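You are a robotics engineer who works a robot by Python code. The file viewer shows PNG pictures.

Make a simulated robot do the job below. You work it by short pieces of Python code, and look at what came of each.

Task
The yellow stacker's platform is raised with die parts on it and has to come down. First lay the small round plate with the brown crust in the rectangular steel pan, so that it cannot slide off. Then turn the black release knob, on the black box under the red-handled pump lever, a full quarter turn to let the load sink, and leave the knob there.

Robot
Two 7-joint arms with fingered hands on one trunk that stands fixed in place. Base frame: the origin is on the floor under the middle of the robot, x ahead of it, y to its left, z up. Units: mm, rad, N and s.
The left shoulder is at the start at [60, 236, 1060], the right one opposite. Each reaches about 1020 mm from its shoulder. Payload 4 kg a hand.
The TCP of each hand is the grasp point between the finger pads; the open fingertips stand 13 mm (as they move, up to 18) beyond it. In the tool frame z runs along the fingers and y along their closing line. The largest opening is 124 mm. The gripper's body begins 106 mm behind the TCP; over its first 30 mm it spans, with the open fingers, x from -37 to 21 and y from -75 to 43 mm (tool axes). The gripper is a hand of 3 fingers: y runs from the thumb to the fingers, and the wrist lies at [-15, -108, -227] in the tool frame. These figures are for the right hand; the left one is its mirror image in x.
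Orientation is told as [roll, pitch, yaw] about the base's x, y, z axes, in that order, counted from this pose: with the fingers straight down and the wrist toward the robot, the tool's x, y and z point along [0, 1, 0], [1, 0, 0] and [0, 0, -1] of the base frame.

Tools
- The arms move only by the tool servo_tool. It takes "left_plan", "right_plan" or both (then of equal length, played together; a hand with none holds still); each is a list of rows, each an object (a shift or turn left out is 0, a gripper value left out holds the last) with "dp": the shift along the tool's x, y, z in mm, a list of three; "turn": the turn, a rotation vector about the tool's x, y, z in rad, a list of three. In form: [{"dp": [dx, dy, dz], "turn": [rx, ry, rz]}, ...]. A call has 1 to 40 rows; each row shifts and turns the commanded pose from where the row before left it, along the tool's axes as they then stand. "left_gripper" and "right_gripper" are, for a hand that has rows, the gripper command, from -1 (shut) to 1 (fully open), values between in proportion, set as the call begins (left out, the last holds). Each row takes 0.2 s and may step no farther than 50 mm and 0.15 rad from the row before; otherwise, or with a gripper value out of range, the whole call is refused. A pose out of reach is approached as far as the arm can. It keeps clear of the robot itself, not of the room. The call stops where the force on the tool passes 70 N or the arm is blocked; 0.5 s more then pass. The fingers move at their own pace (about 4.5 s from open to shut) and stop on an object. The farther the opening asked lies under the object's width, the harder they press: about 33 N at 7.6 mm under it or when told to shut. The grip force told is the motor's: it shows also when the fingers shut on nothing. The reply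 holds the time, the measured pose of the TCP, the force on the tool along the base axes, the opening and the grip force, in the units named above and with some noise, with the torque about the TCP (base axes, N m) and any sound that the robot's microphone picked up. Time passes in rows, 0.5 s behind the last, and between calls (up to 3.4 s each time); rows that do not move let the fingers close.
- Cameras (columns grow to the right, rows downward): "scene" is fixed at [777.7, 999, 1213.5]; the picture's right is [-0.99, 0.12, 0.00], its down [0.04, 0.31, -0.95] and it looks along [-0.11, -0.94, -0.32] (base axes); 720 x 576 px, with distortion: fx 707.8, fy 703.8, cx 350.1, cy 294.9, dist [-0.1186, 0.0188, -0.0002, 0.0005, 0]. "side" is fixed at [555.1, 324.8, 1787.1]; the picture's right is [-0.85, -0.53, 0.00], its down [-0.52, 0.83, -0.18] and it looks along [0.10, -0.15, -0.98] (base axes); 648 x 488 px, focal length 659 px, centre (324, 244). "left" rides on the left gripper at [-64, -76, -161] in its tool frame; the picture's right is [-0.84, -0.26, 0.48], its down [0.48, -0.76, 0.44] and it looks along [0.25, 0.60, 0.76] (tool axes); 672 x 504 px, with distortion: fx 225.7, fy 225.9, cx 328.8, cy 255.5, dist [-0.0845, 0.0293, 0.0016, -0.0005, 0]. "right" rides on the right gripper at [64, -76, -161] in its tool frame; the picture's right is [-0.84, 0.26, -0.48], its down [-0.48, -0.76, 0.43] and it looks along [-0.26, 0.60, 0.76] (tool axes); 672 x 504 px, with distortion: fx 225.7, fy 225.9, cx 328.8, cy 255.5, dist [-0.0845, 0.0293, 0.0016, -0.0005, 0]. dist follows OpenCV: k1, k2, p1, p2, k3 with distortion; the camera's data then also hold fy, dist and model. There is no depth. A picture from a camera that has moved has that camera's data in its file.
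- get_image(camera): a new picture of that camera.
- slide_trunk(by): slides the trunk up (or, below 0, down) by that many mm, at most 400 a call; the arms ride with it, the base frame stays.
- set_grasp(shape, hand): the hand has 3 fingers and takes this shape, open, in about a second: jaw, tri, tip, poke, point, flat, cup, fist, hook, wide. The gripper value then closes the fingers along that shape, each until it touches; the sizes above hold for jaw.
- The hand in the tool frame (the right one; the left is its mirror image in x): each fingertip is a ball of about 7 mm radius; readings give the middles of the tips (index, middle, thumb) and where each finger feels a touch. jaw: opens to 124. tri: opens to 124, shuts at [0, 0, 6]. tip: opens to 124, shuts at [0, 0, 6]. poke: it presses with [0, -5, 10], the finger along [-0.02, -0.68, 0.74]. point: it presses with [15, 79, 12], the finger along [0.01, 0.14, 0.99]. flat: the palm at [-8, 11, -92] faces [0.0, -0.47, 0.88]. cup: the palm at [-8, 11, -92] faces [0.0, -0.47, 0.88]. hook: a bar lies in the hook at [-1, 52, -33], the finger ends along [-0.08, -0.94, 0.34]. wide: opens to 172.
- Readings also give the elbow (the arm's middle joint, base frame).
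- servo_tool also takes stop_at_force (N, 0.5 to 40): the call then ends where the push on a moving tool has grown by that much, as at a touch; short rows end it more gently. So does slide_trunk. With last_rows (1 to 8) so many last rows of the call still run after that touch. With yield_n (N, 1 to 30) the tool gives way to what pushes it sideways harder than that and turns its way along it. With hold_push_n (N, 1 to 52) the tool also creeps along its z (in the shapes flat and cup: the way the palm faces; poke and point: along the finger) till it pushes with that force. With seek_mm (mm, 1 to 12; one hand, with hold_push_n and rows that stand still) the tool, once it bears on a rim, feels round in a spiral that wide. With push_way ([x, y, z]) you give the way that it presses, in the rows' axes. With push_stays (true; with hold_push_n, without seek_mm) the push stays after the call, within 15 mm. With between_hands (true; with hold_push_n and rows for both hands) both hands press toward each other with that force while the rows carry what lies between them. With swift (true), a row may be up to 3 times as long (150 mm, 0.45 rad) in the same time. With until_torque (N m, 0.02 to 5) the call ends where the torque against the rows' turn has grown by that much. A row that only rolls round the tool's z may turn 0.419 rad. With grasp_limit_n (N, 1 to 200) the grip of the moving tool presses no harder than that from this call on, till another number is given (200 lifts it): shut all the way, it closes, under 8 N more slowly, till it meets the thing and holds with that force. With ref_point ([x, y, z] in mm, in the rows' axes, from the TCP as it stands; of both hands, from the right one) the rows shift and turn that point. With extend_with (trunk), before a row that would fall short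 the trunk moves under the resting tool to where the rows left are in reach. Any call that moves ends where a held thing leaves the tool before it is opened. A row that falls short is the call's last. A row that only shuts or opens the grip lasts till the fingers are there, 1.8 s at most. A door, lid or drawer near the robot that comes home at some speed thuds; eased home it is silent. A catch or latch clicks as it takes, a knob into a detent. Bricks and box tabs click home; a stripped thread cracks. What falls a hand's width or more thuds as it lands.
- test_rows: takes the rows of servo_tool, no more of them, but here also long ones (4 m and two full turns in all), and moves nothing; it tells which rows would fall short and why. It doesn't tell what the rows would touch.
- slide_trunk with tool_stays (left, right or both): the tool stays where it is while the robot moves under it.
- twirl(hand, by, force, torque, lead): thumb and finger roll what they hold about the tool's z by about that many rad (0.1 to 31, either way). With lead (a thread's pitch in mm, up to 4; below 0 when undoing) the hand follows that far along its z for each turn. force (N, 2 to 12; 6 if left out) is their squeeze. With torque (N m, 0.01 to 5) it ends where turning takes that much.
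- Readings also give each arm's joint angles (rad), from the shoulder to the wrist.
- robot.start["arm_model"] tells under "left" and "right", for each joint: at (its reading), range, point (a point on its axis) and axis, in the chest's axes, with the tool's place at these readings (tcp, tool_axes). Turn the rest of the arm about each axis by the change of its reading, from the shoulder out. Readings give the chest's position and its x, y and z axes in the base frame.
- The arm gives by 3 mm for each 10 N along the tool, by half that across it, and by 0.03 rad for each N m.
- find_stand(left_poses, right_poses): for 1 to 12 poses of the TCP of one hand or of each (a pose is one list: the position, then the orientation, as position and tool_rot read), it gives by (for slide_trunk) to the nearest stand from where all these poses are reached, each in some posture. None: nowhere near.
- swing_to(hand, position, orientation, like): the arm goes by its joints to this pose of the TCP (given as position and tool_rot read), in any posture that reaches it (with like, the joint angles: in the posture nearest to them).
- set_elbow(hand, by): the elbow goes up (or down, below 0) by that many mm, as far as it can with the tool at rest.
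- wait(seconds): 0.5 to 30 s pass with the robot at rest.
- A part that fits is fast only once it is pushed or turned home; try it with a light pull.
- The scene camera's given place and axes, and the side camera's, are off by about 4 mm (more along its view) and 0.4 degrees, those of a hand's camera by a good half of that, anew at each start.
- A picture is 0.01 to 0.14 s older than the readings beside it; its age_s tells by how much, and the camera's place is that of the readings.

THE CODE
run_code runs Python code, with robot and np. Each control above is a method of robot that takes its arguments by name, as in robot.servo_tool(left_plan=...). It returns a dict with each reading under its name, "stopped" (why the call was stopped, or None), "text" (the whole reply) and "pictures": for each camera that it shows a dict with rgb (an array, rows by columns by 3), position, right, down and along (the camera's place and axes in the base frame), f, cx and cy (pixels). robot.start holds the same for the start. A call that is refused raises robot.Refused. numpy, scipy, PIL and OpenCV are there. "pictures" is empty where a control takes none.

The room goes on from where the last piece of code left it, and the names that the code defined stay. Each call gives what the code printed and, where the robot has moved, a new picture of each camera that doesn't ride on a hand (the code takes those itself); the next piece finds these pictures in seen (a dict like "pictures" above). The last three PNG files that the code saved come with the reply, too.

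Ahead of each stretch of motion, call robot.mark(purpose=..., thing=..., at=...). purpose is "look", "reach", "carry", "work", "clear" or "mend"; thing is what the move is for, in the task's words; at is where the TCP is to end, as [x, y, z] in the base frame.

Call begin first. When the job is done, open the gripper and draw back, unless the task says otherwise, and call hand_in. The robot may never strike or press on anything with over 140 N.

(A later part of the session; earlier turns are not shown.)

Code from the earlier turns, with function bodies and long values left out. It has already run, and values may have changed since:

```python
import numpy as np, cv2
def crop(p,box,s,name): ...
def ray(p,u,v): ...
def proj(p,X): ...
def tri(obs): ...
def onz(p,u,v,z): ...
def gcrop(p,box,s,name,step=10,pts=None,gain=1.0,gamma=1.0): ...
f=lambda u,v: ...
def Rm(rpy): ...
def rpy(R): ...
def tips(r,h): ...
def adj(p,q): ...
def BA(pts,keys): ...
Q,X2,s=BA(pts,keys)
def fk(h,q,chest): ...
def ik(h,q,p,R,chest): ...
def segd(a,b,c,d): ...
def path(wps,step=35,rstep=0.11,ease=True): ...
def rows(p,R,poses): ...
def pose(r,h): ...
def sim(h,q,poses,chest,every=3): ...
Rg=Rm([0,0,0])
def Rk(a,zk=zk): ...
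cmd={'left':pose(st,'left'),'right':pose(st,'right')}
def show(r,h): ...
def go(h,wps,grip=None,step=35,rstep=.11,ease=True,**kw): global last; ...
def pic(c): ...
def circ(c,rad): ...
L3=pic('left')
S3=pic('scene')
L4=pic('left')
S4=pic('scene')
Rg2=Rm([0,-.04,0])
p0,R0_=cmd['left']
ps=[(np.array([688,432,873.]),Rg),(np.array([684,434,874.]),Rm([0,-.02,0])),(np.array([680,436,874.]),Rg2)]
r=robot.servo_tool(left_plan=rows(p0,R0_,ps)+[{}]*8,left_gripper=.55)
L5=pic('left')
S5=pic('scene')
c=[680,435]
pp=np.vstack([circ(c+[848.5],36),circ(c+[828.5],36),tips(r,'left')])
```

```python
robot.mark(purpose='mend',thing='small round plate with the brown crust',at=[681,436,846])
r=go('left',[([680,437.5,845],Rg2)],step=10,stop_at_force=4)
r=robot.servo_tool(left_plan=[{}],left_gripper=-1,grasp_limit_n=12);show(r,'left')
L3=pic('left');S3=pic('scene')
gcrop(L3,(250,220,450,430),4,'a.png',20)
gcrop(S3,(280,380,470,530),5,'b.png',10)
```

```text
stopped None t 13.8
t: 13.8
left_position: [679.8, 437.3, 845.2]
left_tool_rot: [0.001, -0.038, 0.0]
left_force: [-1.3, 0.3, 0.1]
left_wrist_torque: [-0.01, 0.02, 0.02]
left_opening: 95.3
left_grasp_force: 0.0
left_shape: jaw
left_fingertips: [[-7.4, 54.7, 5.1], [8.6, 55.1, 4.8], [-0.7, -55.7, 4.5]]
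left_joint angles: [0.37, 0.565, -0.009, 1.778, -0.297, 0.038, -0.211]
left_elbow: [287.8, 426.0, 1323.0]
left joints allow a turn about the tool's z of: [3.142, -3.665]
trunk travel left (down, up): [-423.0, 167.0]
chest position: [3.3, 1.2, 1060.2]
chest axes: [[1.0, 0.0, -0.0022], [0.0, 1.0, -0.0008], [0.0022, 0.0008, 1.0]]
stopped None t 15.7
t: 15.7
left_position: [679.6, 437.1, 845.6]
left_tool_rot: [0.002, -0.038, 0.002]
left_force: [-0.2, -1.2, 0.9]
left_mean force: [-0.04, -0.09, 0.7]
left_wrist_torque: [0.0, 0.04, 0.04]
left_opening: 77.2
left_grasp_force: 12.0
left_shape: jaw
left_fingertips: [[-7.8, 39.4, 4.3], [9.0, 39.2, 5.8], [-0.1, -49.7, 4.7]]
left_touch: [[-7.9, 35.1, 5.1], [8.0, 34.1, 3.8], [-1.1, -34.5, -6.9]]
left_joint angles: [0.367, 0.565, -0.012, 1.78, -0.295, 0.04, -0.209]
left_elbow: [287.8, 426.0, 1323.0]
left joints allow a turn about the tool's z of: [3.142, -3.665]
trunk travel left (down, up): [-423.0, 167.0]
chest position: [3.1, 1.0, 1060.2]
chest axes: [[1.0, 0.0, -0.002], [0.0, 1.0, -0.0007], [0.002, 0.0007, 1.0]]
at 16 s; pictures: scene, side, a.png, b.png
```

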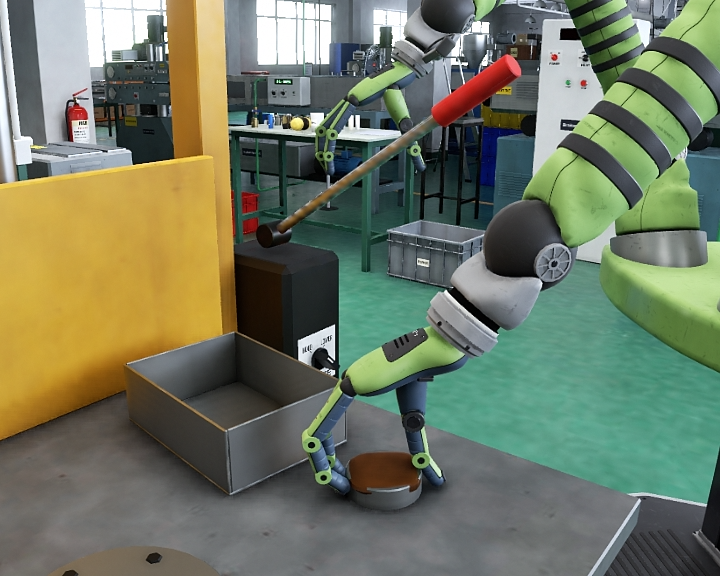

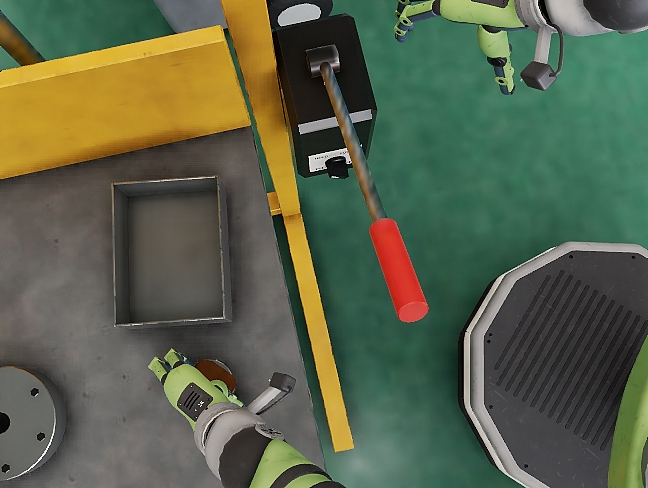

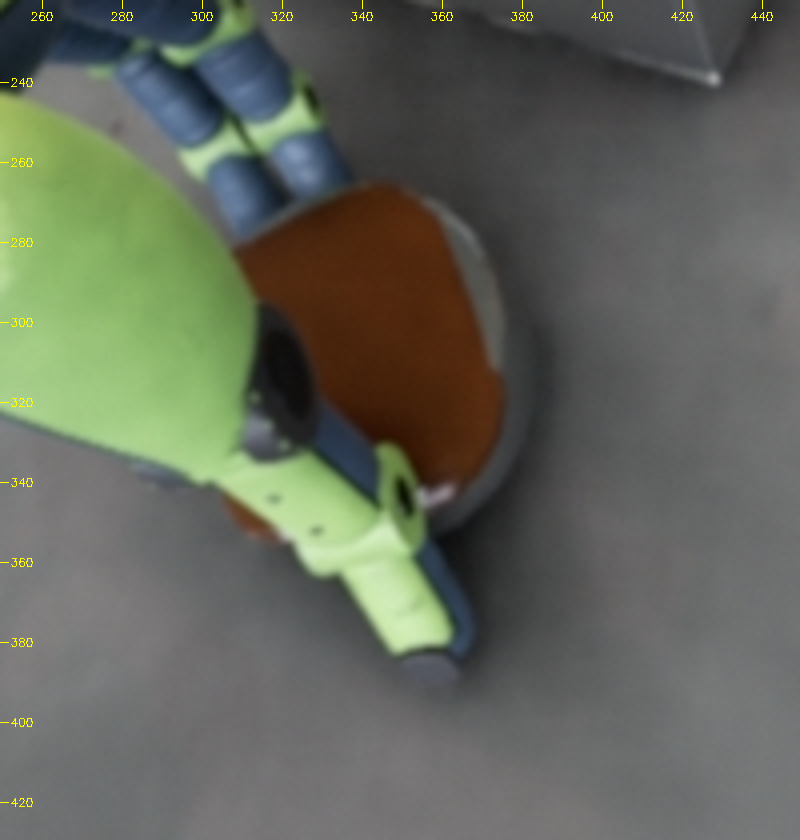

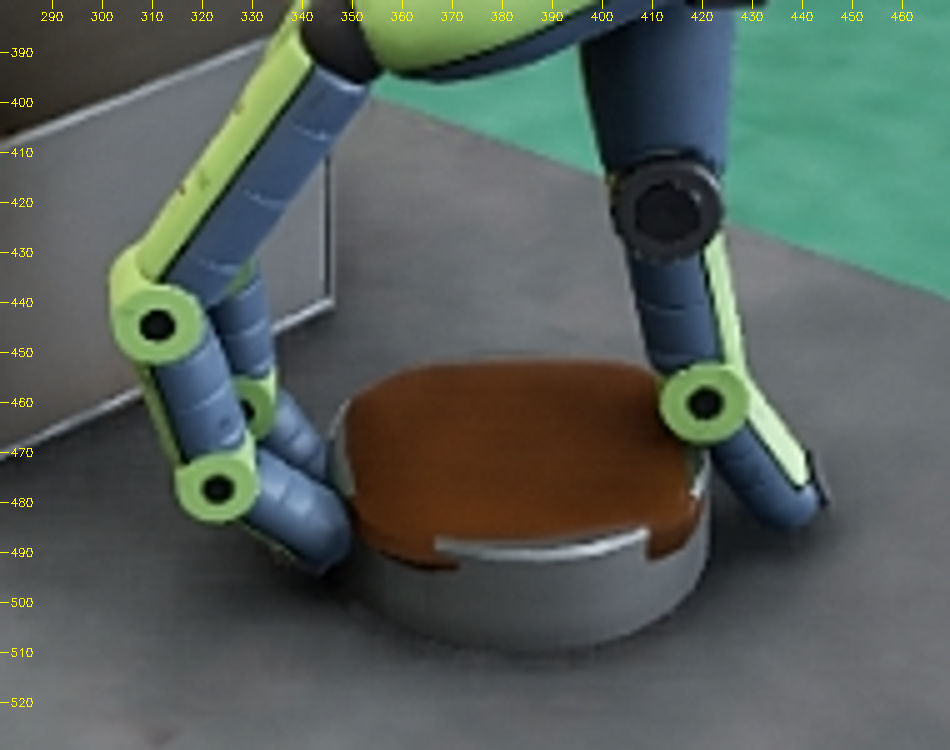

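```python
robot.mark(purpose='mend',thing='small round plate with the brown crust',at=[680,437,846])
g=lambda mm:mm/62-1
r=robot.servo_tool(left_plan=[{}],left_gripper=g(81));show(r,'left')
S3=pic('scene')
gcrop(S3,(280,340,470,530),5,'b.png',10)
```

```text
stopped None t 16.6
t: 16.6
left_position: [679.9, 437.1, 845.3]
left_tool_rot: [0.002, -0.038, 0.0]
left_force: [-0.3, -0.7, 0.4]
left_mean force: [-0.25, -0.17, 1.45]
left_wrist_torque: [0.04, 0.06, 0.03]
left_opening: 80.5
left_grasp_force: 0.2
left_shape: jaw
left_fingertips: [[-7.8, 40.8, 4.4], [9.1, 41.4, 5.3], [-0.6, -53.0, 6.5]]
left_touch: [-, -, [0.0, -52.8, 13.1]]
left_joint angles: [0.368, 0.565, -0.01, 1.778, -0.297, 0.04, -0.211]
left_elbow: [288.6, 428.5, 1324.5]
left joints allow a turn about the tool's z of: [3.142, -3.665]
trunk travel left (down, up): [-423.0, 167.0]
chest position: [3.2, 1.1, 1060.2]
chest axes: [[1.0, 0.0, -0.0021], [0.0, 1.0, -0.0008], [0.0021, 0.0008, 1.0]]
at 17 s; pictures: scene, side, b.png
```

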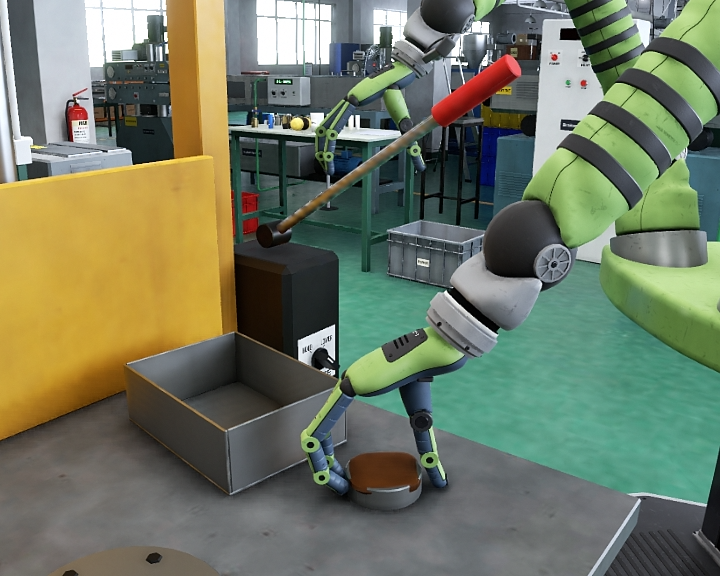

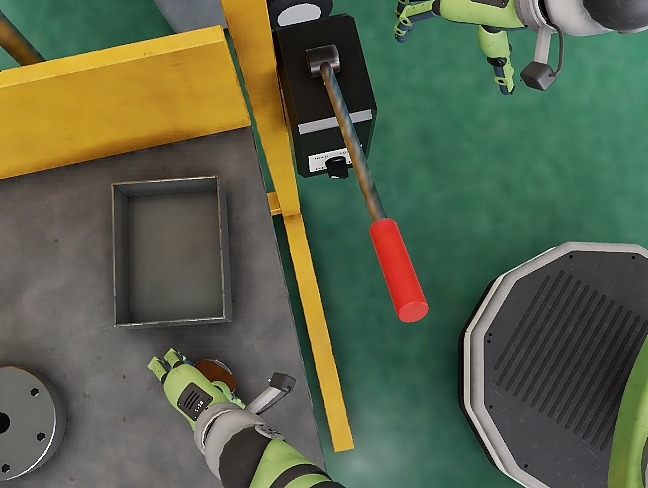

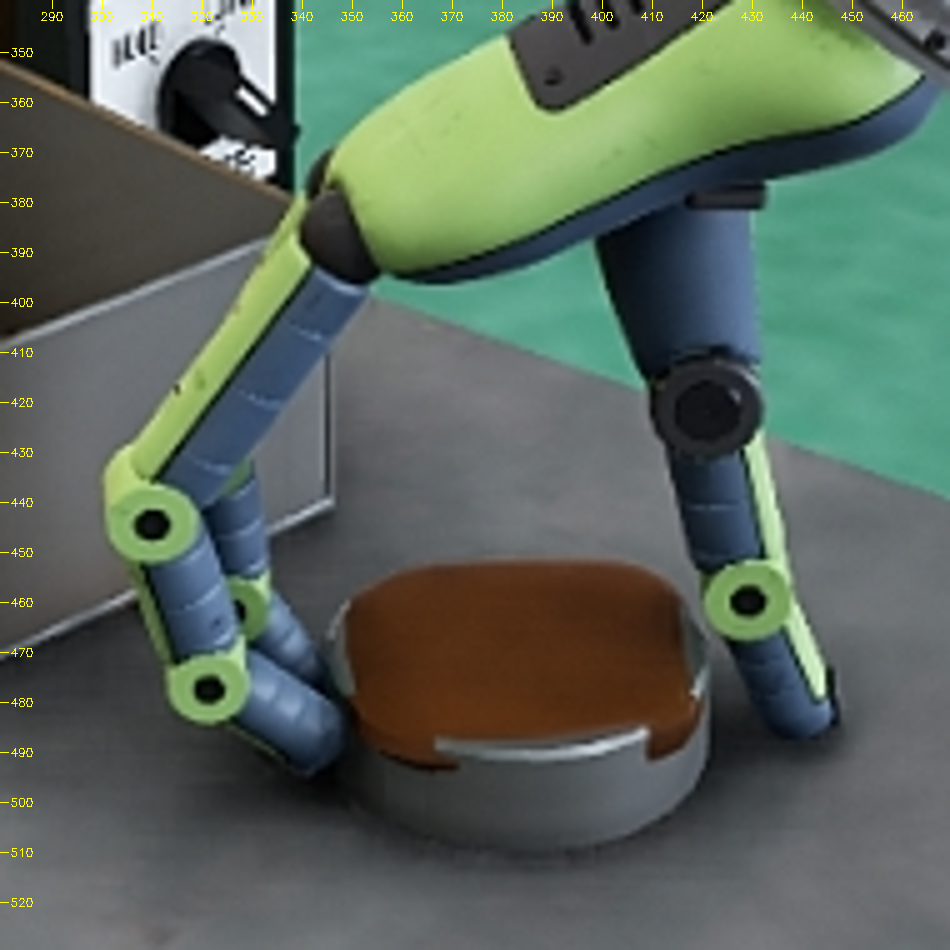

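```python
robot.mark(purpose='mend',thing='small round plate with the brown crust',at=[680,436,848])
Rg3=Rm([0,.03,0])
r=go('left',[([680.5,436.5,848],Rg3)],step=2,rstep=.03)
S3=pic('scene')
gcrop(S3,(280,340,470,530),5,'b.png',10)
```

```text
stopped None t 17.8
t: 17.8
left_position: [680.0, 435.3, 849.4]
left_tool_rot: [0.002, 0.027, -0.001]
left_force: [-0.6, -0.5, 0.0]
left_wrist_torque: [-0.01, 0.0, 0.03]
left_opening: 81.8
left_grasp_force: 0.0
left_shape: jaw
left_fingertips: [[-8.1, 47.2, 4.4], [9.3, 47.0, 4.8], [-0.9, -48.9, 3.7]]
left_touch: [-, -, [0.4, -35.1, -2.5]]
left_joint angles: [0.33, 0.576, -0.038, 1.728, -0.291, 0.143, -0.194]
left_elbow: [295.4, 421.3, 1323.9]
left joints allow a turn about the tool's z of: [2.443, -3.316]
trunk travel left (down, up): [-423.0, 167.0]
chest position: [3.2, 1.1, 1060.2]
chest axes: [[1.0, 0.0, -0.0021], [0.0, 1.0, -0.0008], [0.0021, 0.0008, 1.0]]
at 18 s; pictures: scene, side, b.png
```

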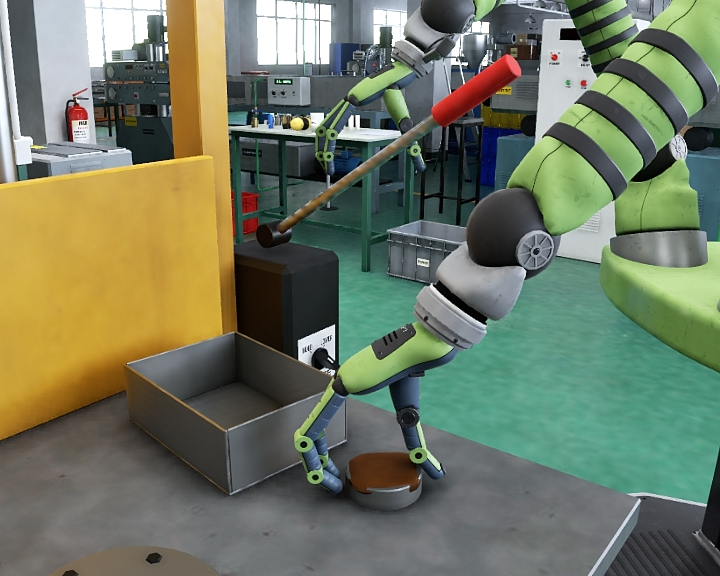

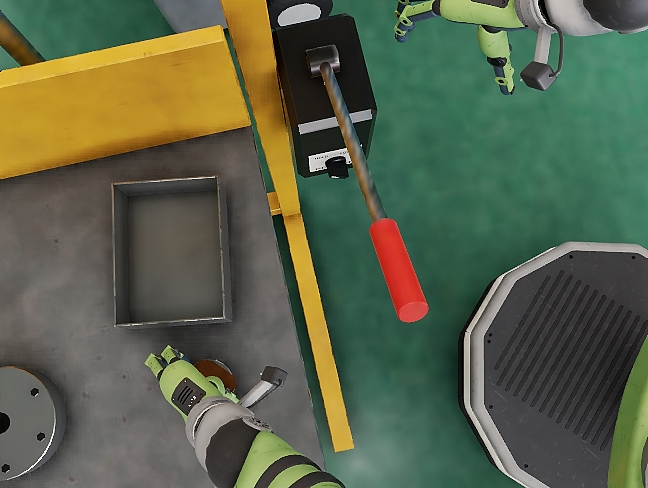

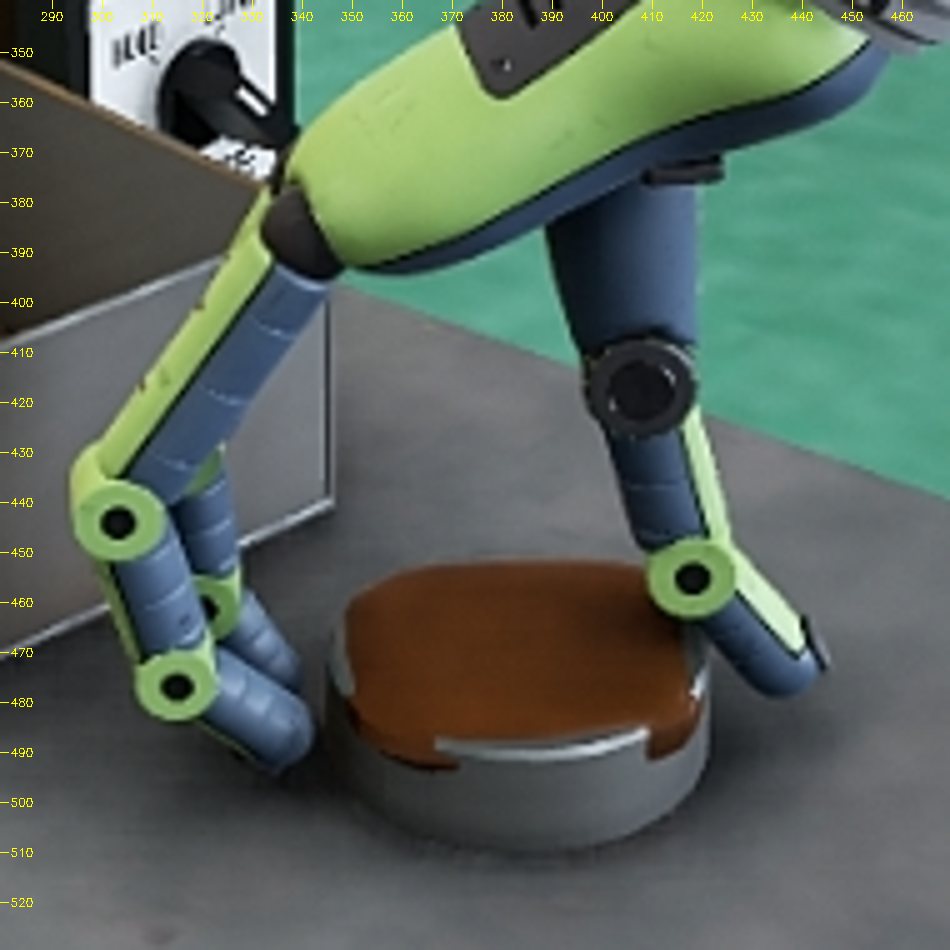

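```python
robot.mark(purpose='mend',thing='small round plate with the brown crust',at=[699,435,845])
Rg4=Rm([0,-.02,0])
ps=path([cmd['left'],(np.array([699,436,844.3]),Rg4)],step=5)
r=robot.servo_tool(left_plan=[{}]*2+rows(*cmd['left'],ps),left_gripper=g(110));cmd['left']=ps[-1];show(r,'left')
S3=pic('scene');L3=pic('left')
gcrop(L3,(250,220,450,430),4,'a.png',20)
gcrop(S3,(260,340,470,530),5,'b.png',10)
```

```text
stopped None t 20.4
t: 20.4
left_position: [699.9, 435.3, 846.9]
left_tool_rot: [0.003, -0.021, 0.001]
left_force: [0.4, -0.3, 0.2]
left_wrist_torque: [0.01, -0.04, -0.01]
left_opening: 109.8
left_grasp_force: 0.1
left_shape: jaw
left_fingertips: [[-8.3, 61.6, 4.6], [9.2, 62.0, 6.0], [0.2, -63.5, 3.9]]
left_joint angles: [0.342, 0.604, -0.021, 1.703, -0.29, 0.096, -0.199]
left_elbow: [300.6, 420.4, 1316.9]
left joints allow a turn about the tool's z of: [2.443, -3.142]
trunk travel left (down, up): [-423.0, 167.0]
chest position: [3.3, 1.1, 1060.2]
chest axes: [[1.0, 0.0, -0.0022], [0.0, 1.0, -0.0008], [0.0022, 0.0008, 1.0]]
at 20 s; pictures: scene, side, a.png, b.png
```

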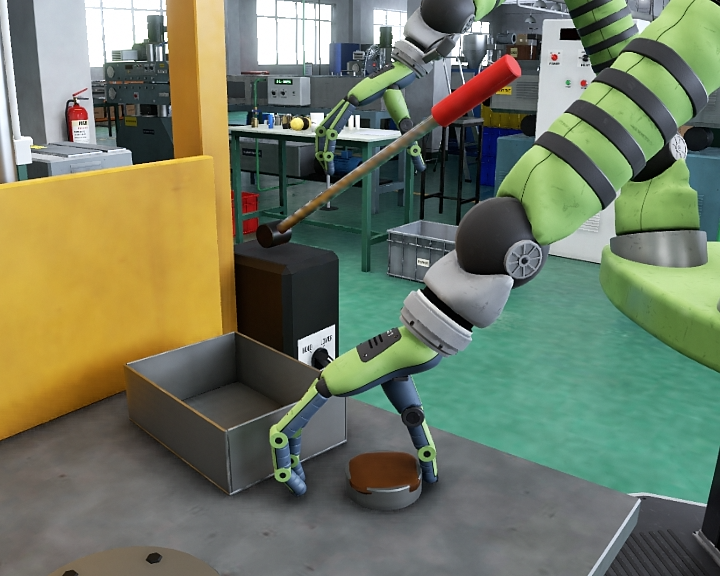

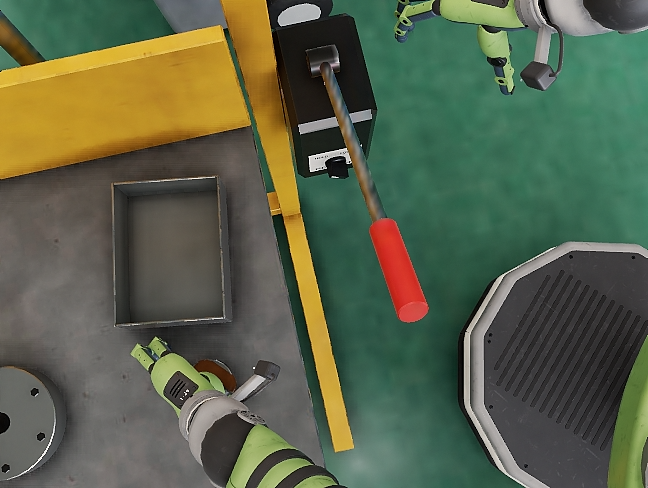

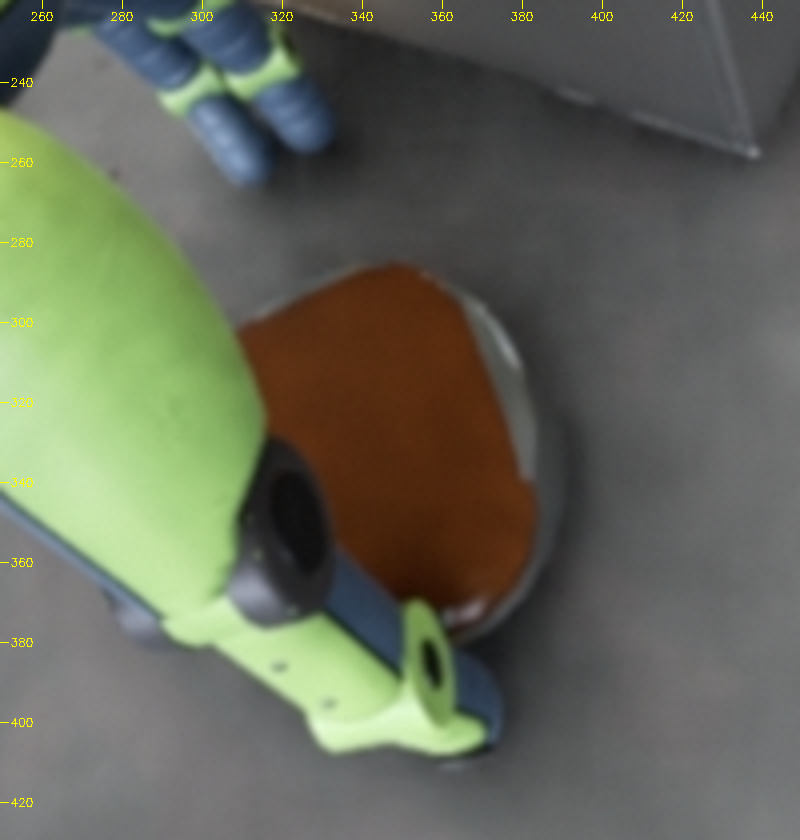

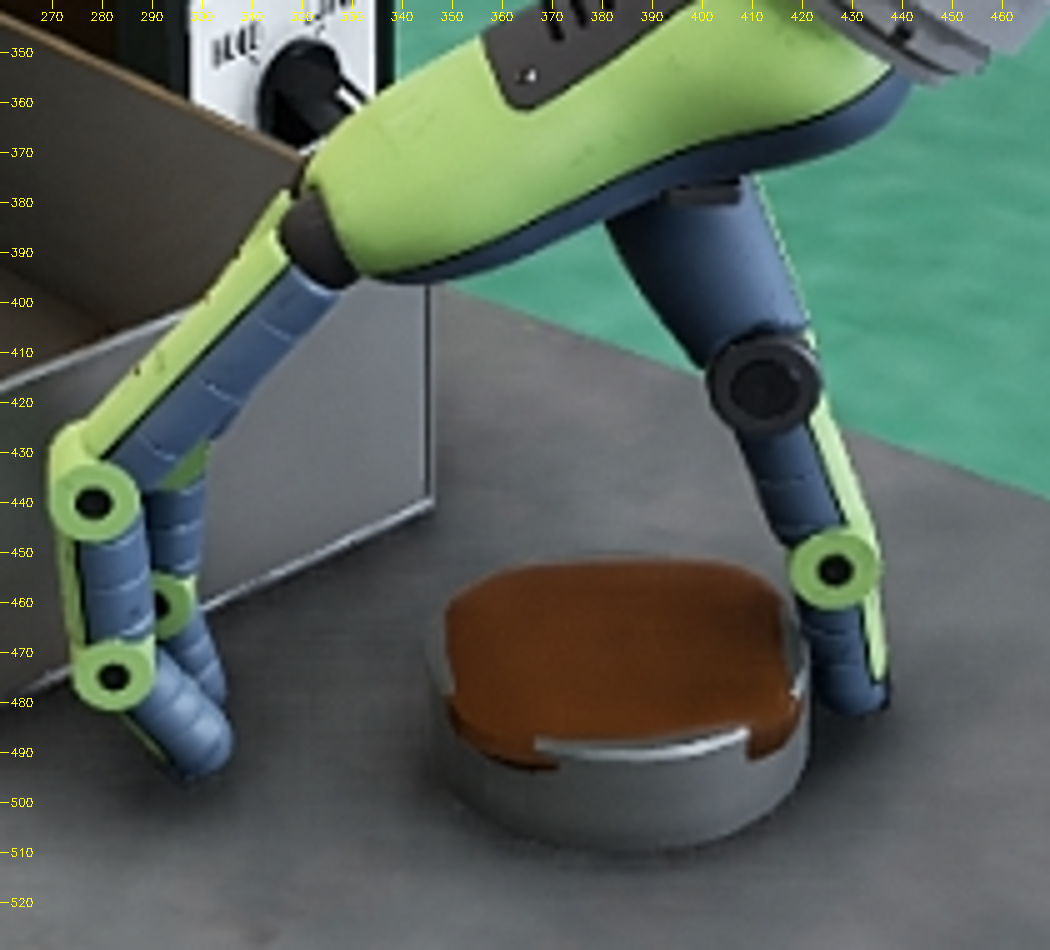

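```python
robot.mark(purpose='mend',thing='small round plate with the brown crust',at=[699,435,845])
ps=[(np.array([698.5,436,843.0]),Rg4)]
r=robot.servo_tool(left_plan=rows(*cmd['left'],ps)+[{}]*9,left_gripper=-1,grasp_limit_n=20);cmd['left']=ps[-1];show(r,'left')
S3=pic('scene');L3=pic('left')
gcrop(L3,(250,220,450,430),4,'a.png',20)
gcrop(S3,(260,340,470,530),5,'b.png',10)
```

```text
stopped None t 23.0
t: 23.0
left_position: [698.5, 434.0, 845.4]
left_tool_rot: [0.003, -0.019, 0.001]
left_force: [-2.2, 0.6, 2.1]
left_mean force: [-1.58, 0.01, 1.12]
left_wrist_torque: [0.05, 0.05, 0.04]
left_opening: 62.8
left_grasp_force: 0.1
left_shape: jaw
left_fingertips: [[-8.1, 25.2, 4.8], [9.2, 24.0, 4.7], [-0.1, -65.8, 1.8]]
left_touch: [-, [7.7, 18.0, 4.6], [0.2, -52.5, -6.6]]
left_joint angles: [0.342, 0.606, -0.021, 1.702, -0.29, 0.098, -0.201]
left_elbow: [302.0, 421.9, 1316.6]
left joints allow a turn about the tool's z of: [2.443, -3.142]
trunk travel left (down, up): [-423.0, 167.0]
chest position: [3.0, 1.1, 1060.2]
chest axes: [[1.0, 0.0, -0.0019], [0.0, 1.0, -0.0007], [0.0019, 0.0007, 1.0]]
at 23 s; pictures: scene, side, a.png, b.png
```

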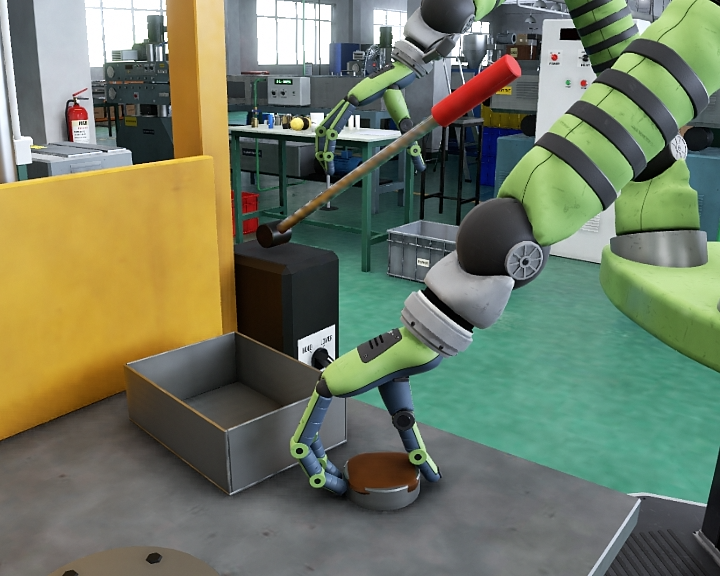

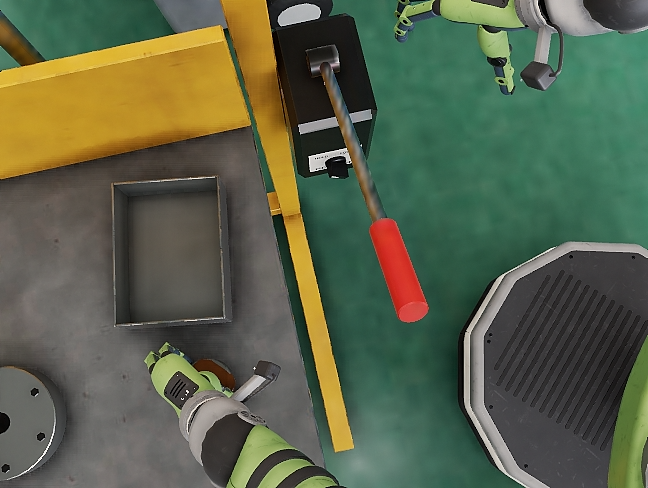

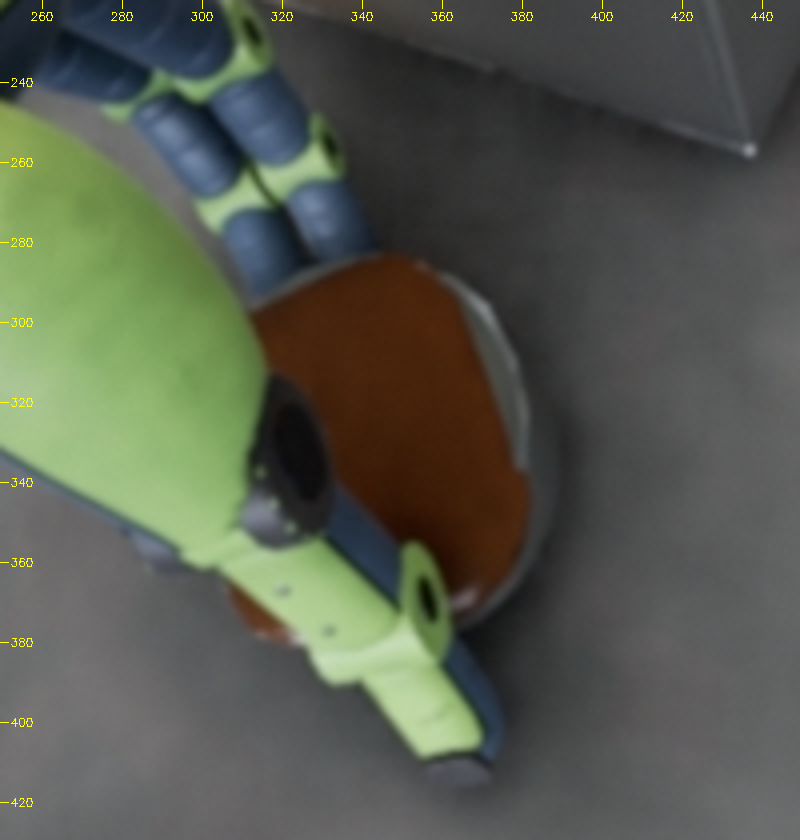

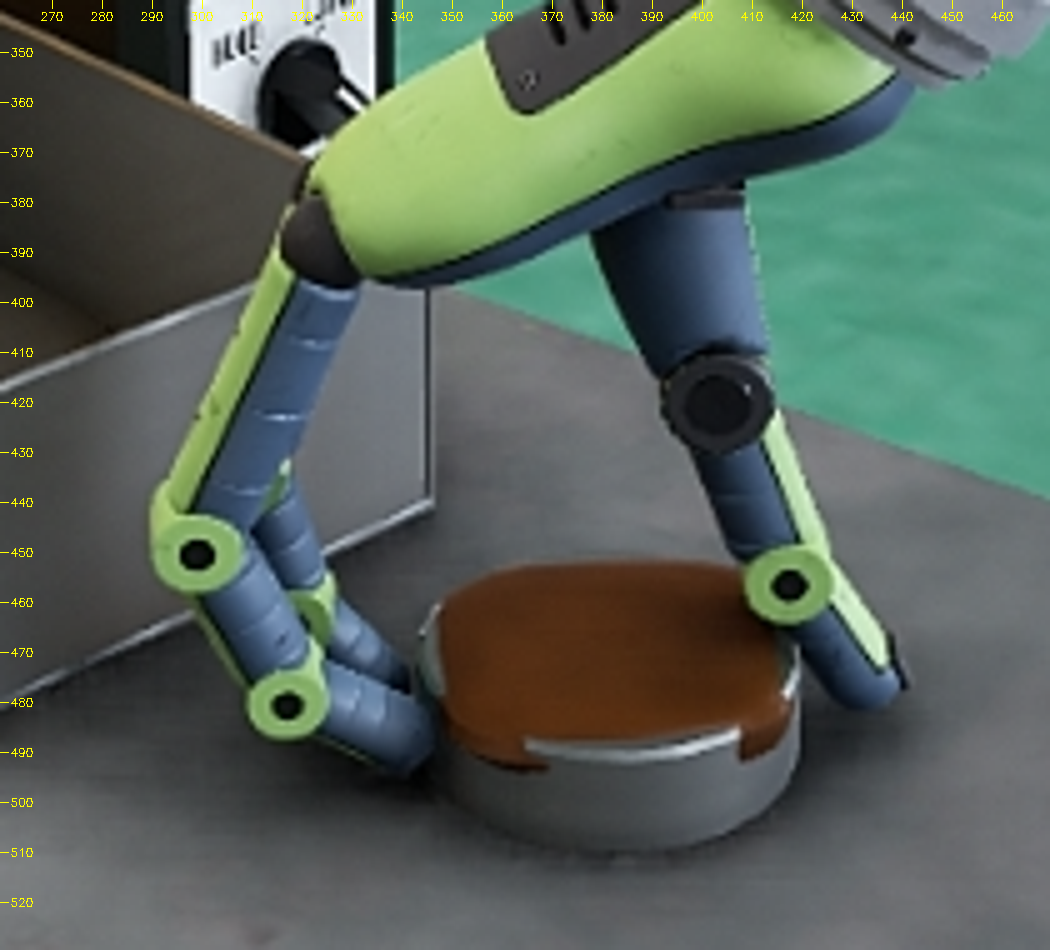

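```python
r=robot.wait(seconds=0.5);show(r,'left')
S3=pic('scene')
gcrop(S3,(260,340,470,530),5,'b.png',10)
```

```text
stopped None t 23.5
t: 23.5
left_position: [698.2, 433.8, 845.9]
left_tool_rot: [0.002, -0.017, 0.001]
left_force: [-3.2, -0.9, 4.9]
left_mean force: [-1.71, 0.14, 2.65]
left_wrist_torque: [0.03, 0.16, 0.04]
left_opening: 61.8
left_grasp_force: 20.3
left_shape: jaw
left_fingertips: [[-8.1, 23.3, 4.5], [9.2, 24.0, 4.7], [-0.2, -62.4, 2.5]]
left_touch: [[-6.7, 19.2, 5.5], [7.9, 19.3, 5.1], [0.4, -50.2, -7.4]]
left_joint angles: [0.34, 0.606, -0.021, 1.702, -0.288, 0.099, -0.199]
left_elbow: [302.0, 421.9, 1316.6]
trunk travel left (down, up): [-423.0, 167.0]
chest position: [2.9, 1.0, 1060.2]
chest axes: [[1.0, 0.0, -0.0017], [0.0, 1.0, -0.0006], [0.0017, 0.0006, 1.0]]
at 24 s; pictures: scene, side, b.png
```

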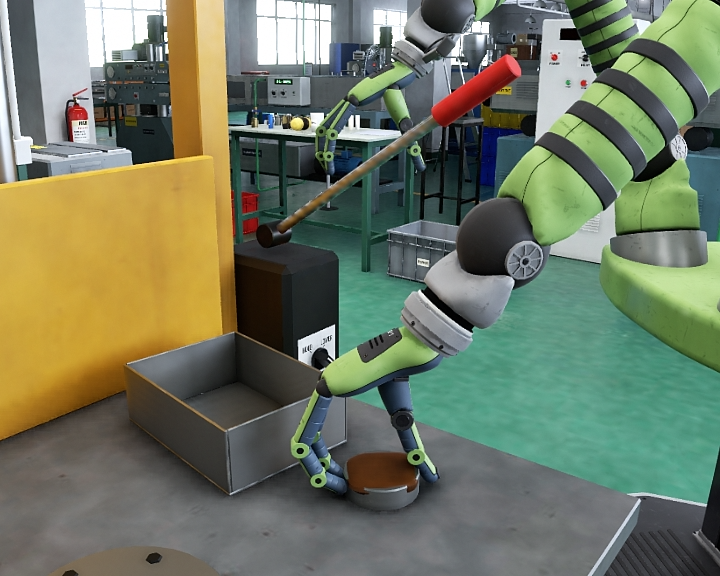

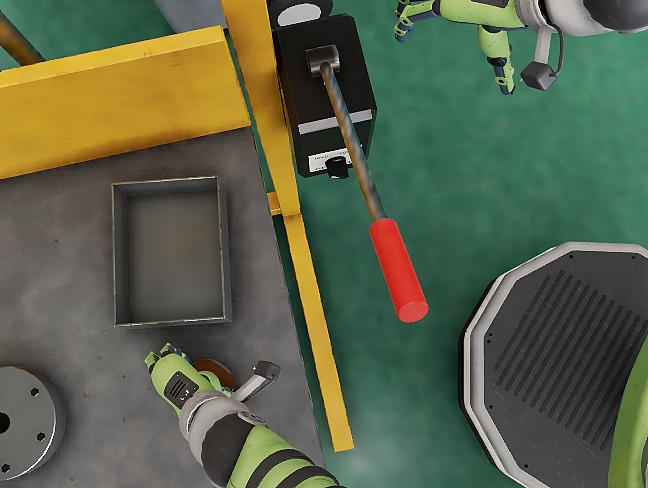

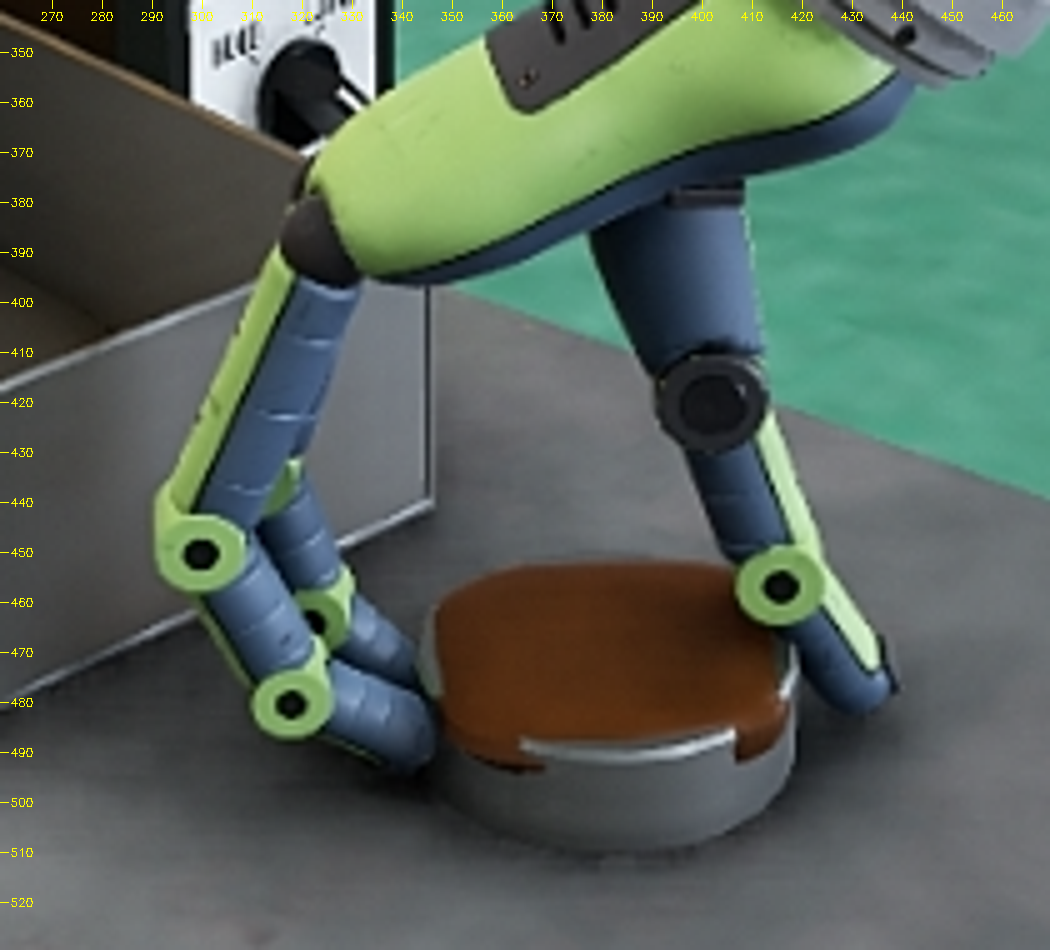

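```python
robot.mark(purpose='mend',thing='small round plate with the brown crust',at=[707,435,845])
Rg5=Rm([0,-.04,0])
ps=path([cmd['left'],(np.array([706.5,436,843.5]),Rg5)],step=3)
r=robot.servo_tool(left_plan=[{}]*9+rows(*cmd['left'],ps),left_gripper=1);cmd['left']=ps[-1];show(r,'left')
S3=pic('scene');gcrop(S3,(250,340,470,530),4,'a.png',10)
r=robot.servo_tool(left_plan=[{}],left_gripper=g(99),grasp_limit_n=4);show(r,'left')
S3=pic('scene');gcrop(S3,(250,340,470,530),4,'b.png',10)
```

```text
stopped None t 28.8
t: 28.8
left_position: [706.3, 434.9, 844.3]
left_tool_rot: [0.003, -0.039, 0.001]
left_force: [-1.0, -0.4, 0.8]
left_wrist_torque: [0.04, 0.01, 0.05]
left_opening: 121.1
left_grasp_force: 0.1
left_shape: jaw
left_fingertips: [[-8.3, 69.3, 5.3], [9.3, 69.0, 5.2], [-0.1, -69.8, 2.1]]
left_touch: [-, -, [-0.1, -57.1, -10.6]]
left_joint angles: [0.346, 0.616, -0.017, 1.691, -0.29, 0.075, -0.202]
left_elbow: [305.9, 424.9, 1312.4]
left joints allow a turn about the tool's z of: [2.443, -3.142]
trunk travel left (down, up): [-423.0, 167.0]
chest position: [3.2, 1.1, 1060.2]
chest axes: [[1.0, 0.0, -0.0021], [0.0, 1.0, -0.0007], [0.0021, 0.0007, 1.0]]
stopped None t 30.3
t: 30.3
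left_position: [706.4, 434.8, 844.6]
left_tool_rot: [0.004, -0.041, 0.002]
left_force: [-0.9, -0.2, 0.0]
left_mean force: [-1.25, -0.22, 0.09]
left_wrist_torque: [-0.02, -0.02, -0.01]
left_opening: 97.1
left_grasp_force: 0.0
left_shape: jaw
left_fingertips: [[-8.6, 56.4, 4.3], [9.7, 57.3, 5.0], [0.0, -55.7, 2.9]]
left_touch: [-, -, [1.9, -49.1, 2.9]]
left_joint angles: [0.344, 0.616, -0.017, 1.693, -0.29, 0.073, -0.202]
left_elbow: [305.9, 424.9, 1312.4]
left joints allow a turn about the tool's z of: [2.443, -3.142]
trunk travel left (down, up): [-423.0, 167.0]
chest position: [3.3, 1.1, 1060.2]
chest axes: [[1.0, 0.0, -0.0021], [0.0, 1.0, -0.0008], [0.0021, 0.0008, 1.0]]
at 30 s; pictures: scene, side, a.png, b.png
```

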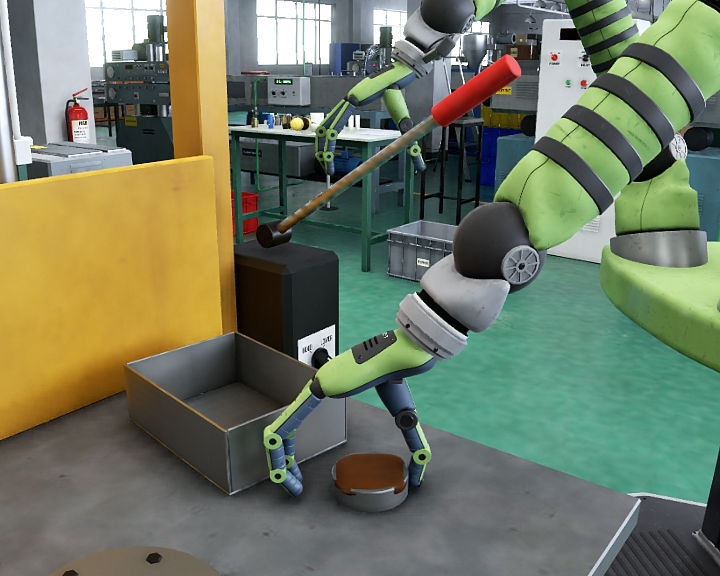

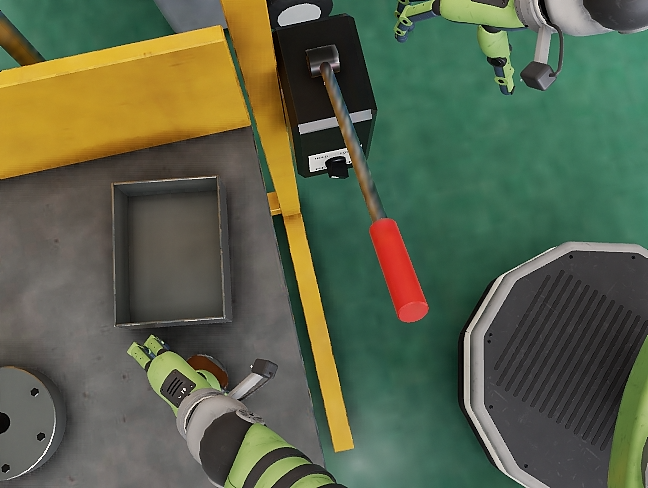

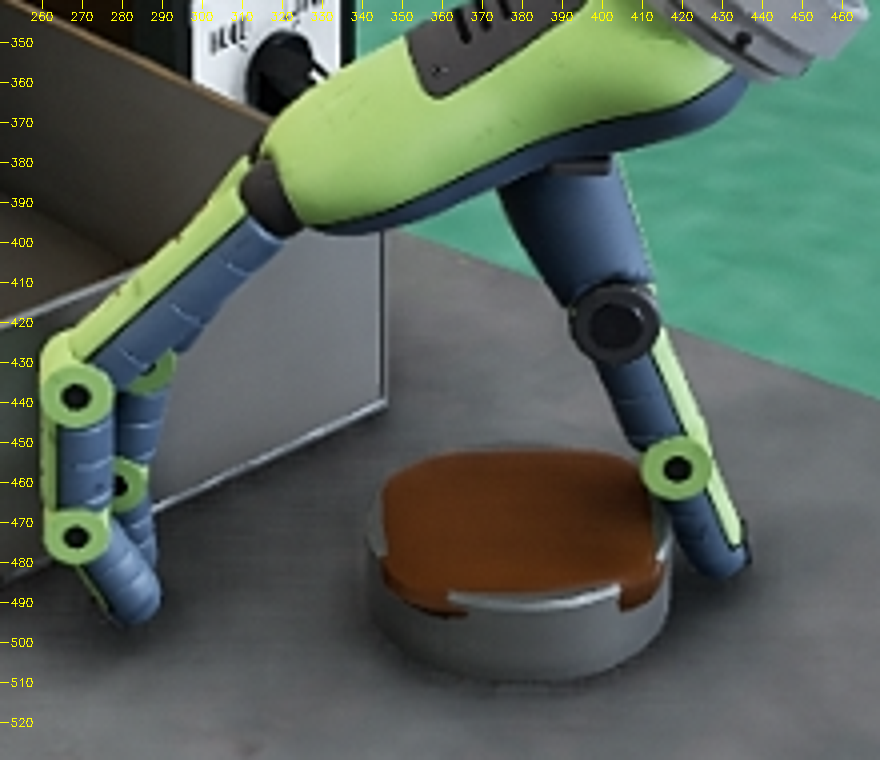

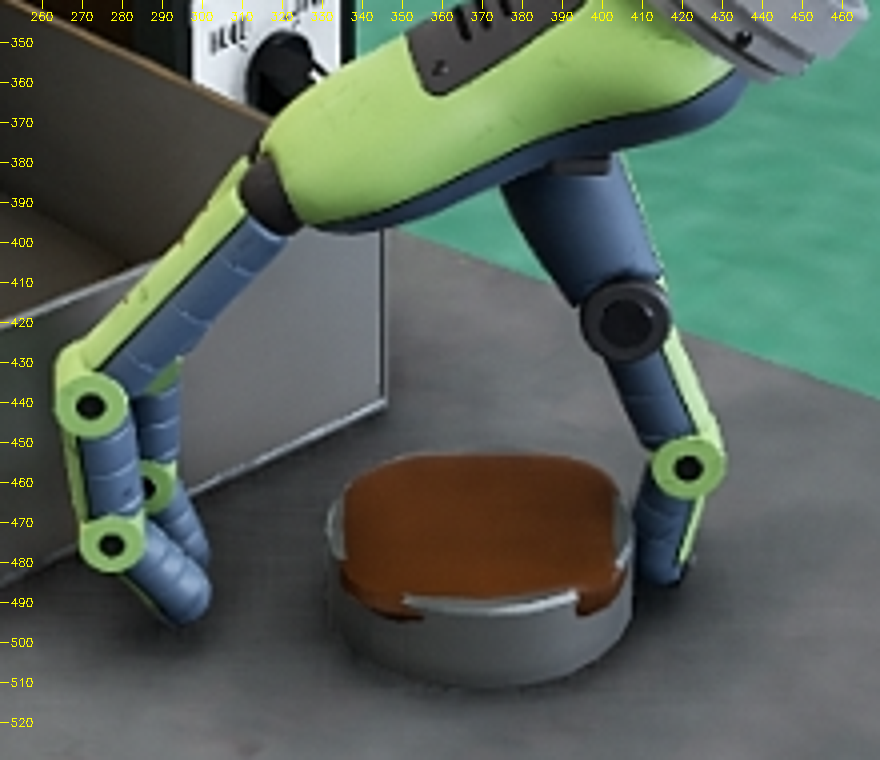

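```python
L6=pic('left');S6=pic('scene')
c=[692.5,437]
pp=np.vstack([circ(c+[851],35),circ(c+[830.2],35),tips(r,'left')])
gcrop(adj(L6,Q['left']),(270,220,450,430),5,'a.png',20,pts=pp)
gcrop(adj(S6,Q['scene']),(270,400,450,530),6,'b.png',10,pts=pp)
gcrop(adj(pic('side'),Q['side']),(110,300,260,420),7,'c.png',10,pts=pp)
```

```text
at 30 s; pictures: a.png, b.png, c.png
```

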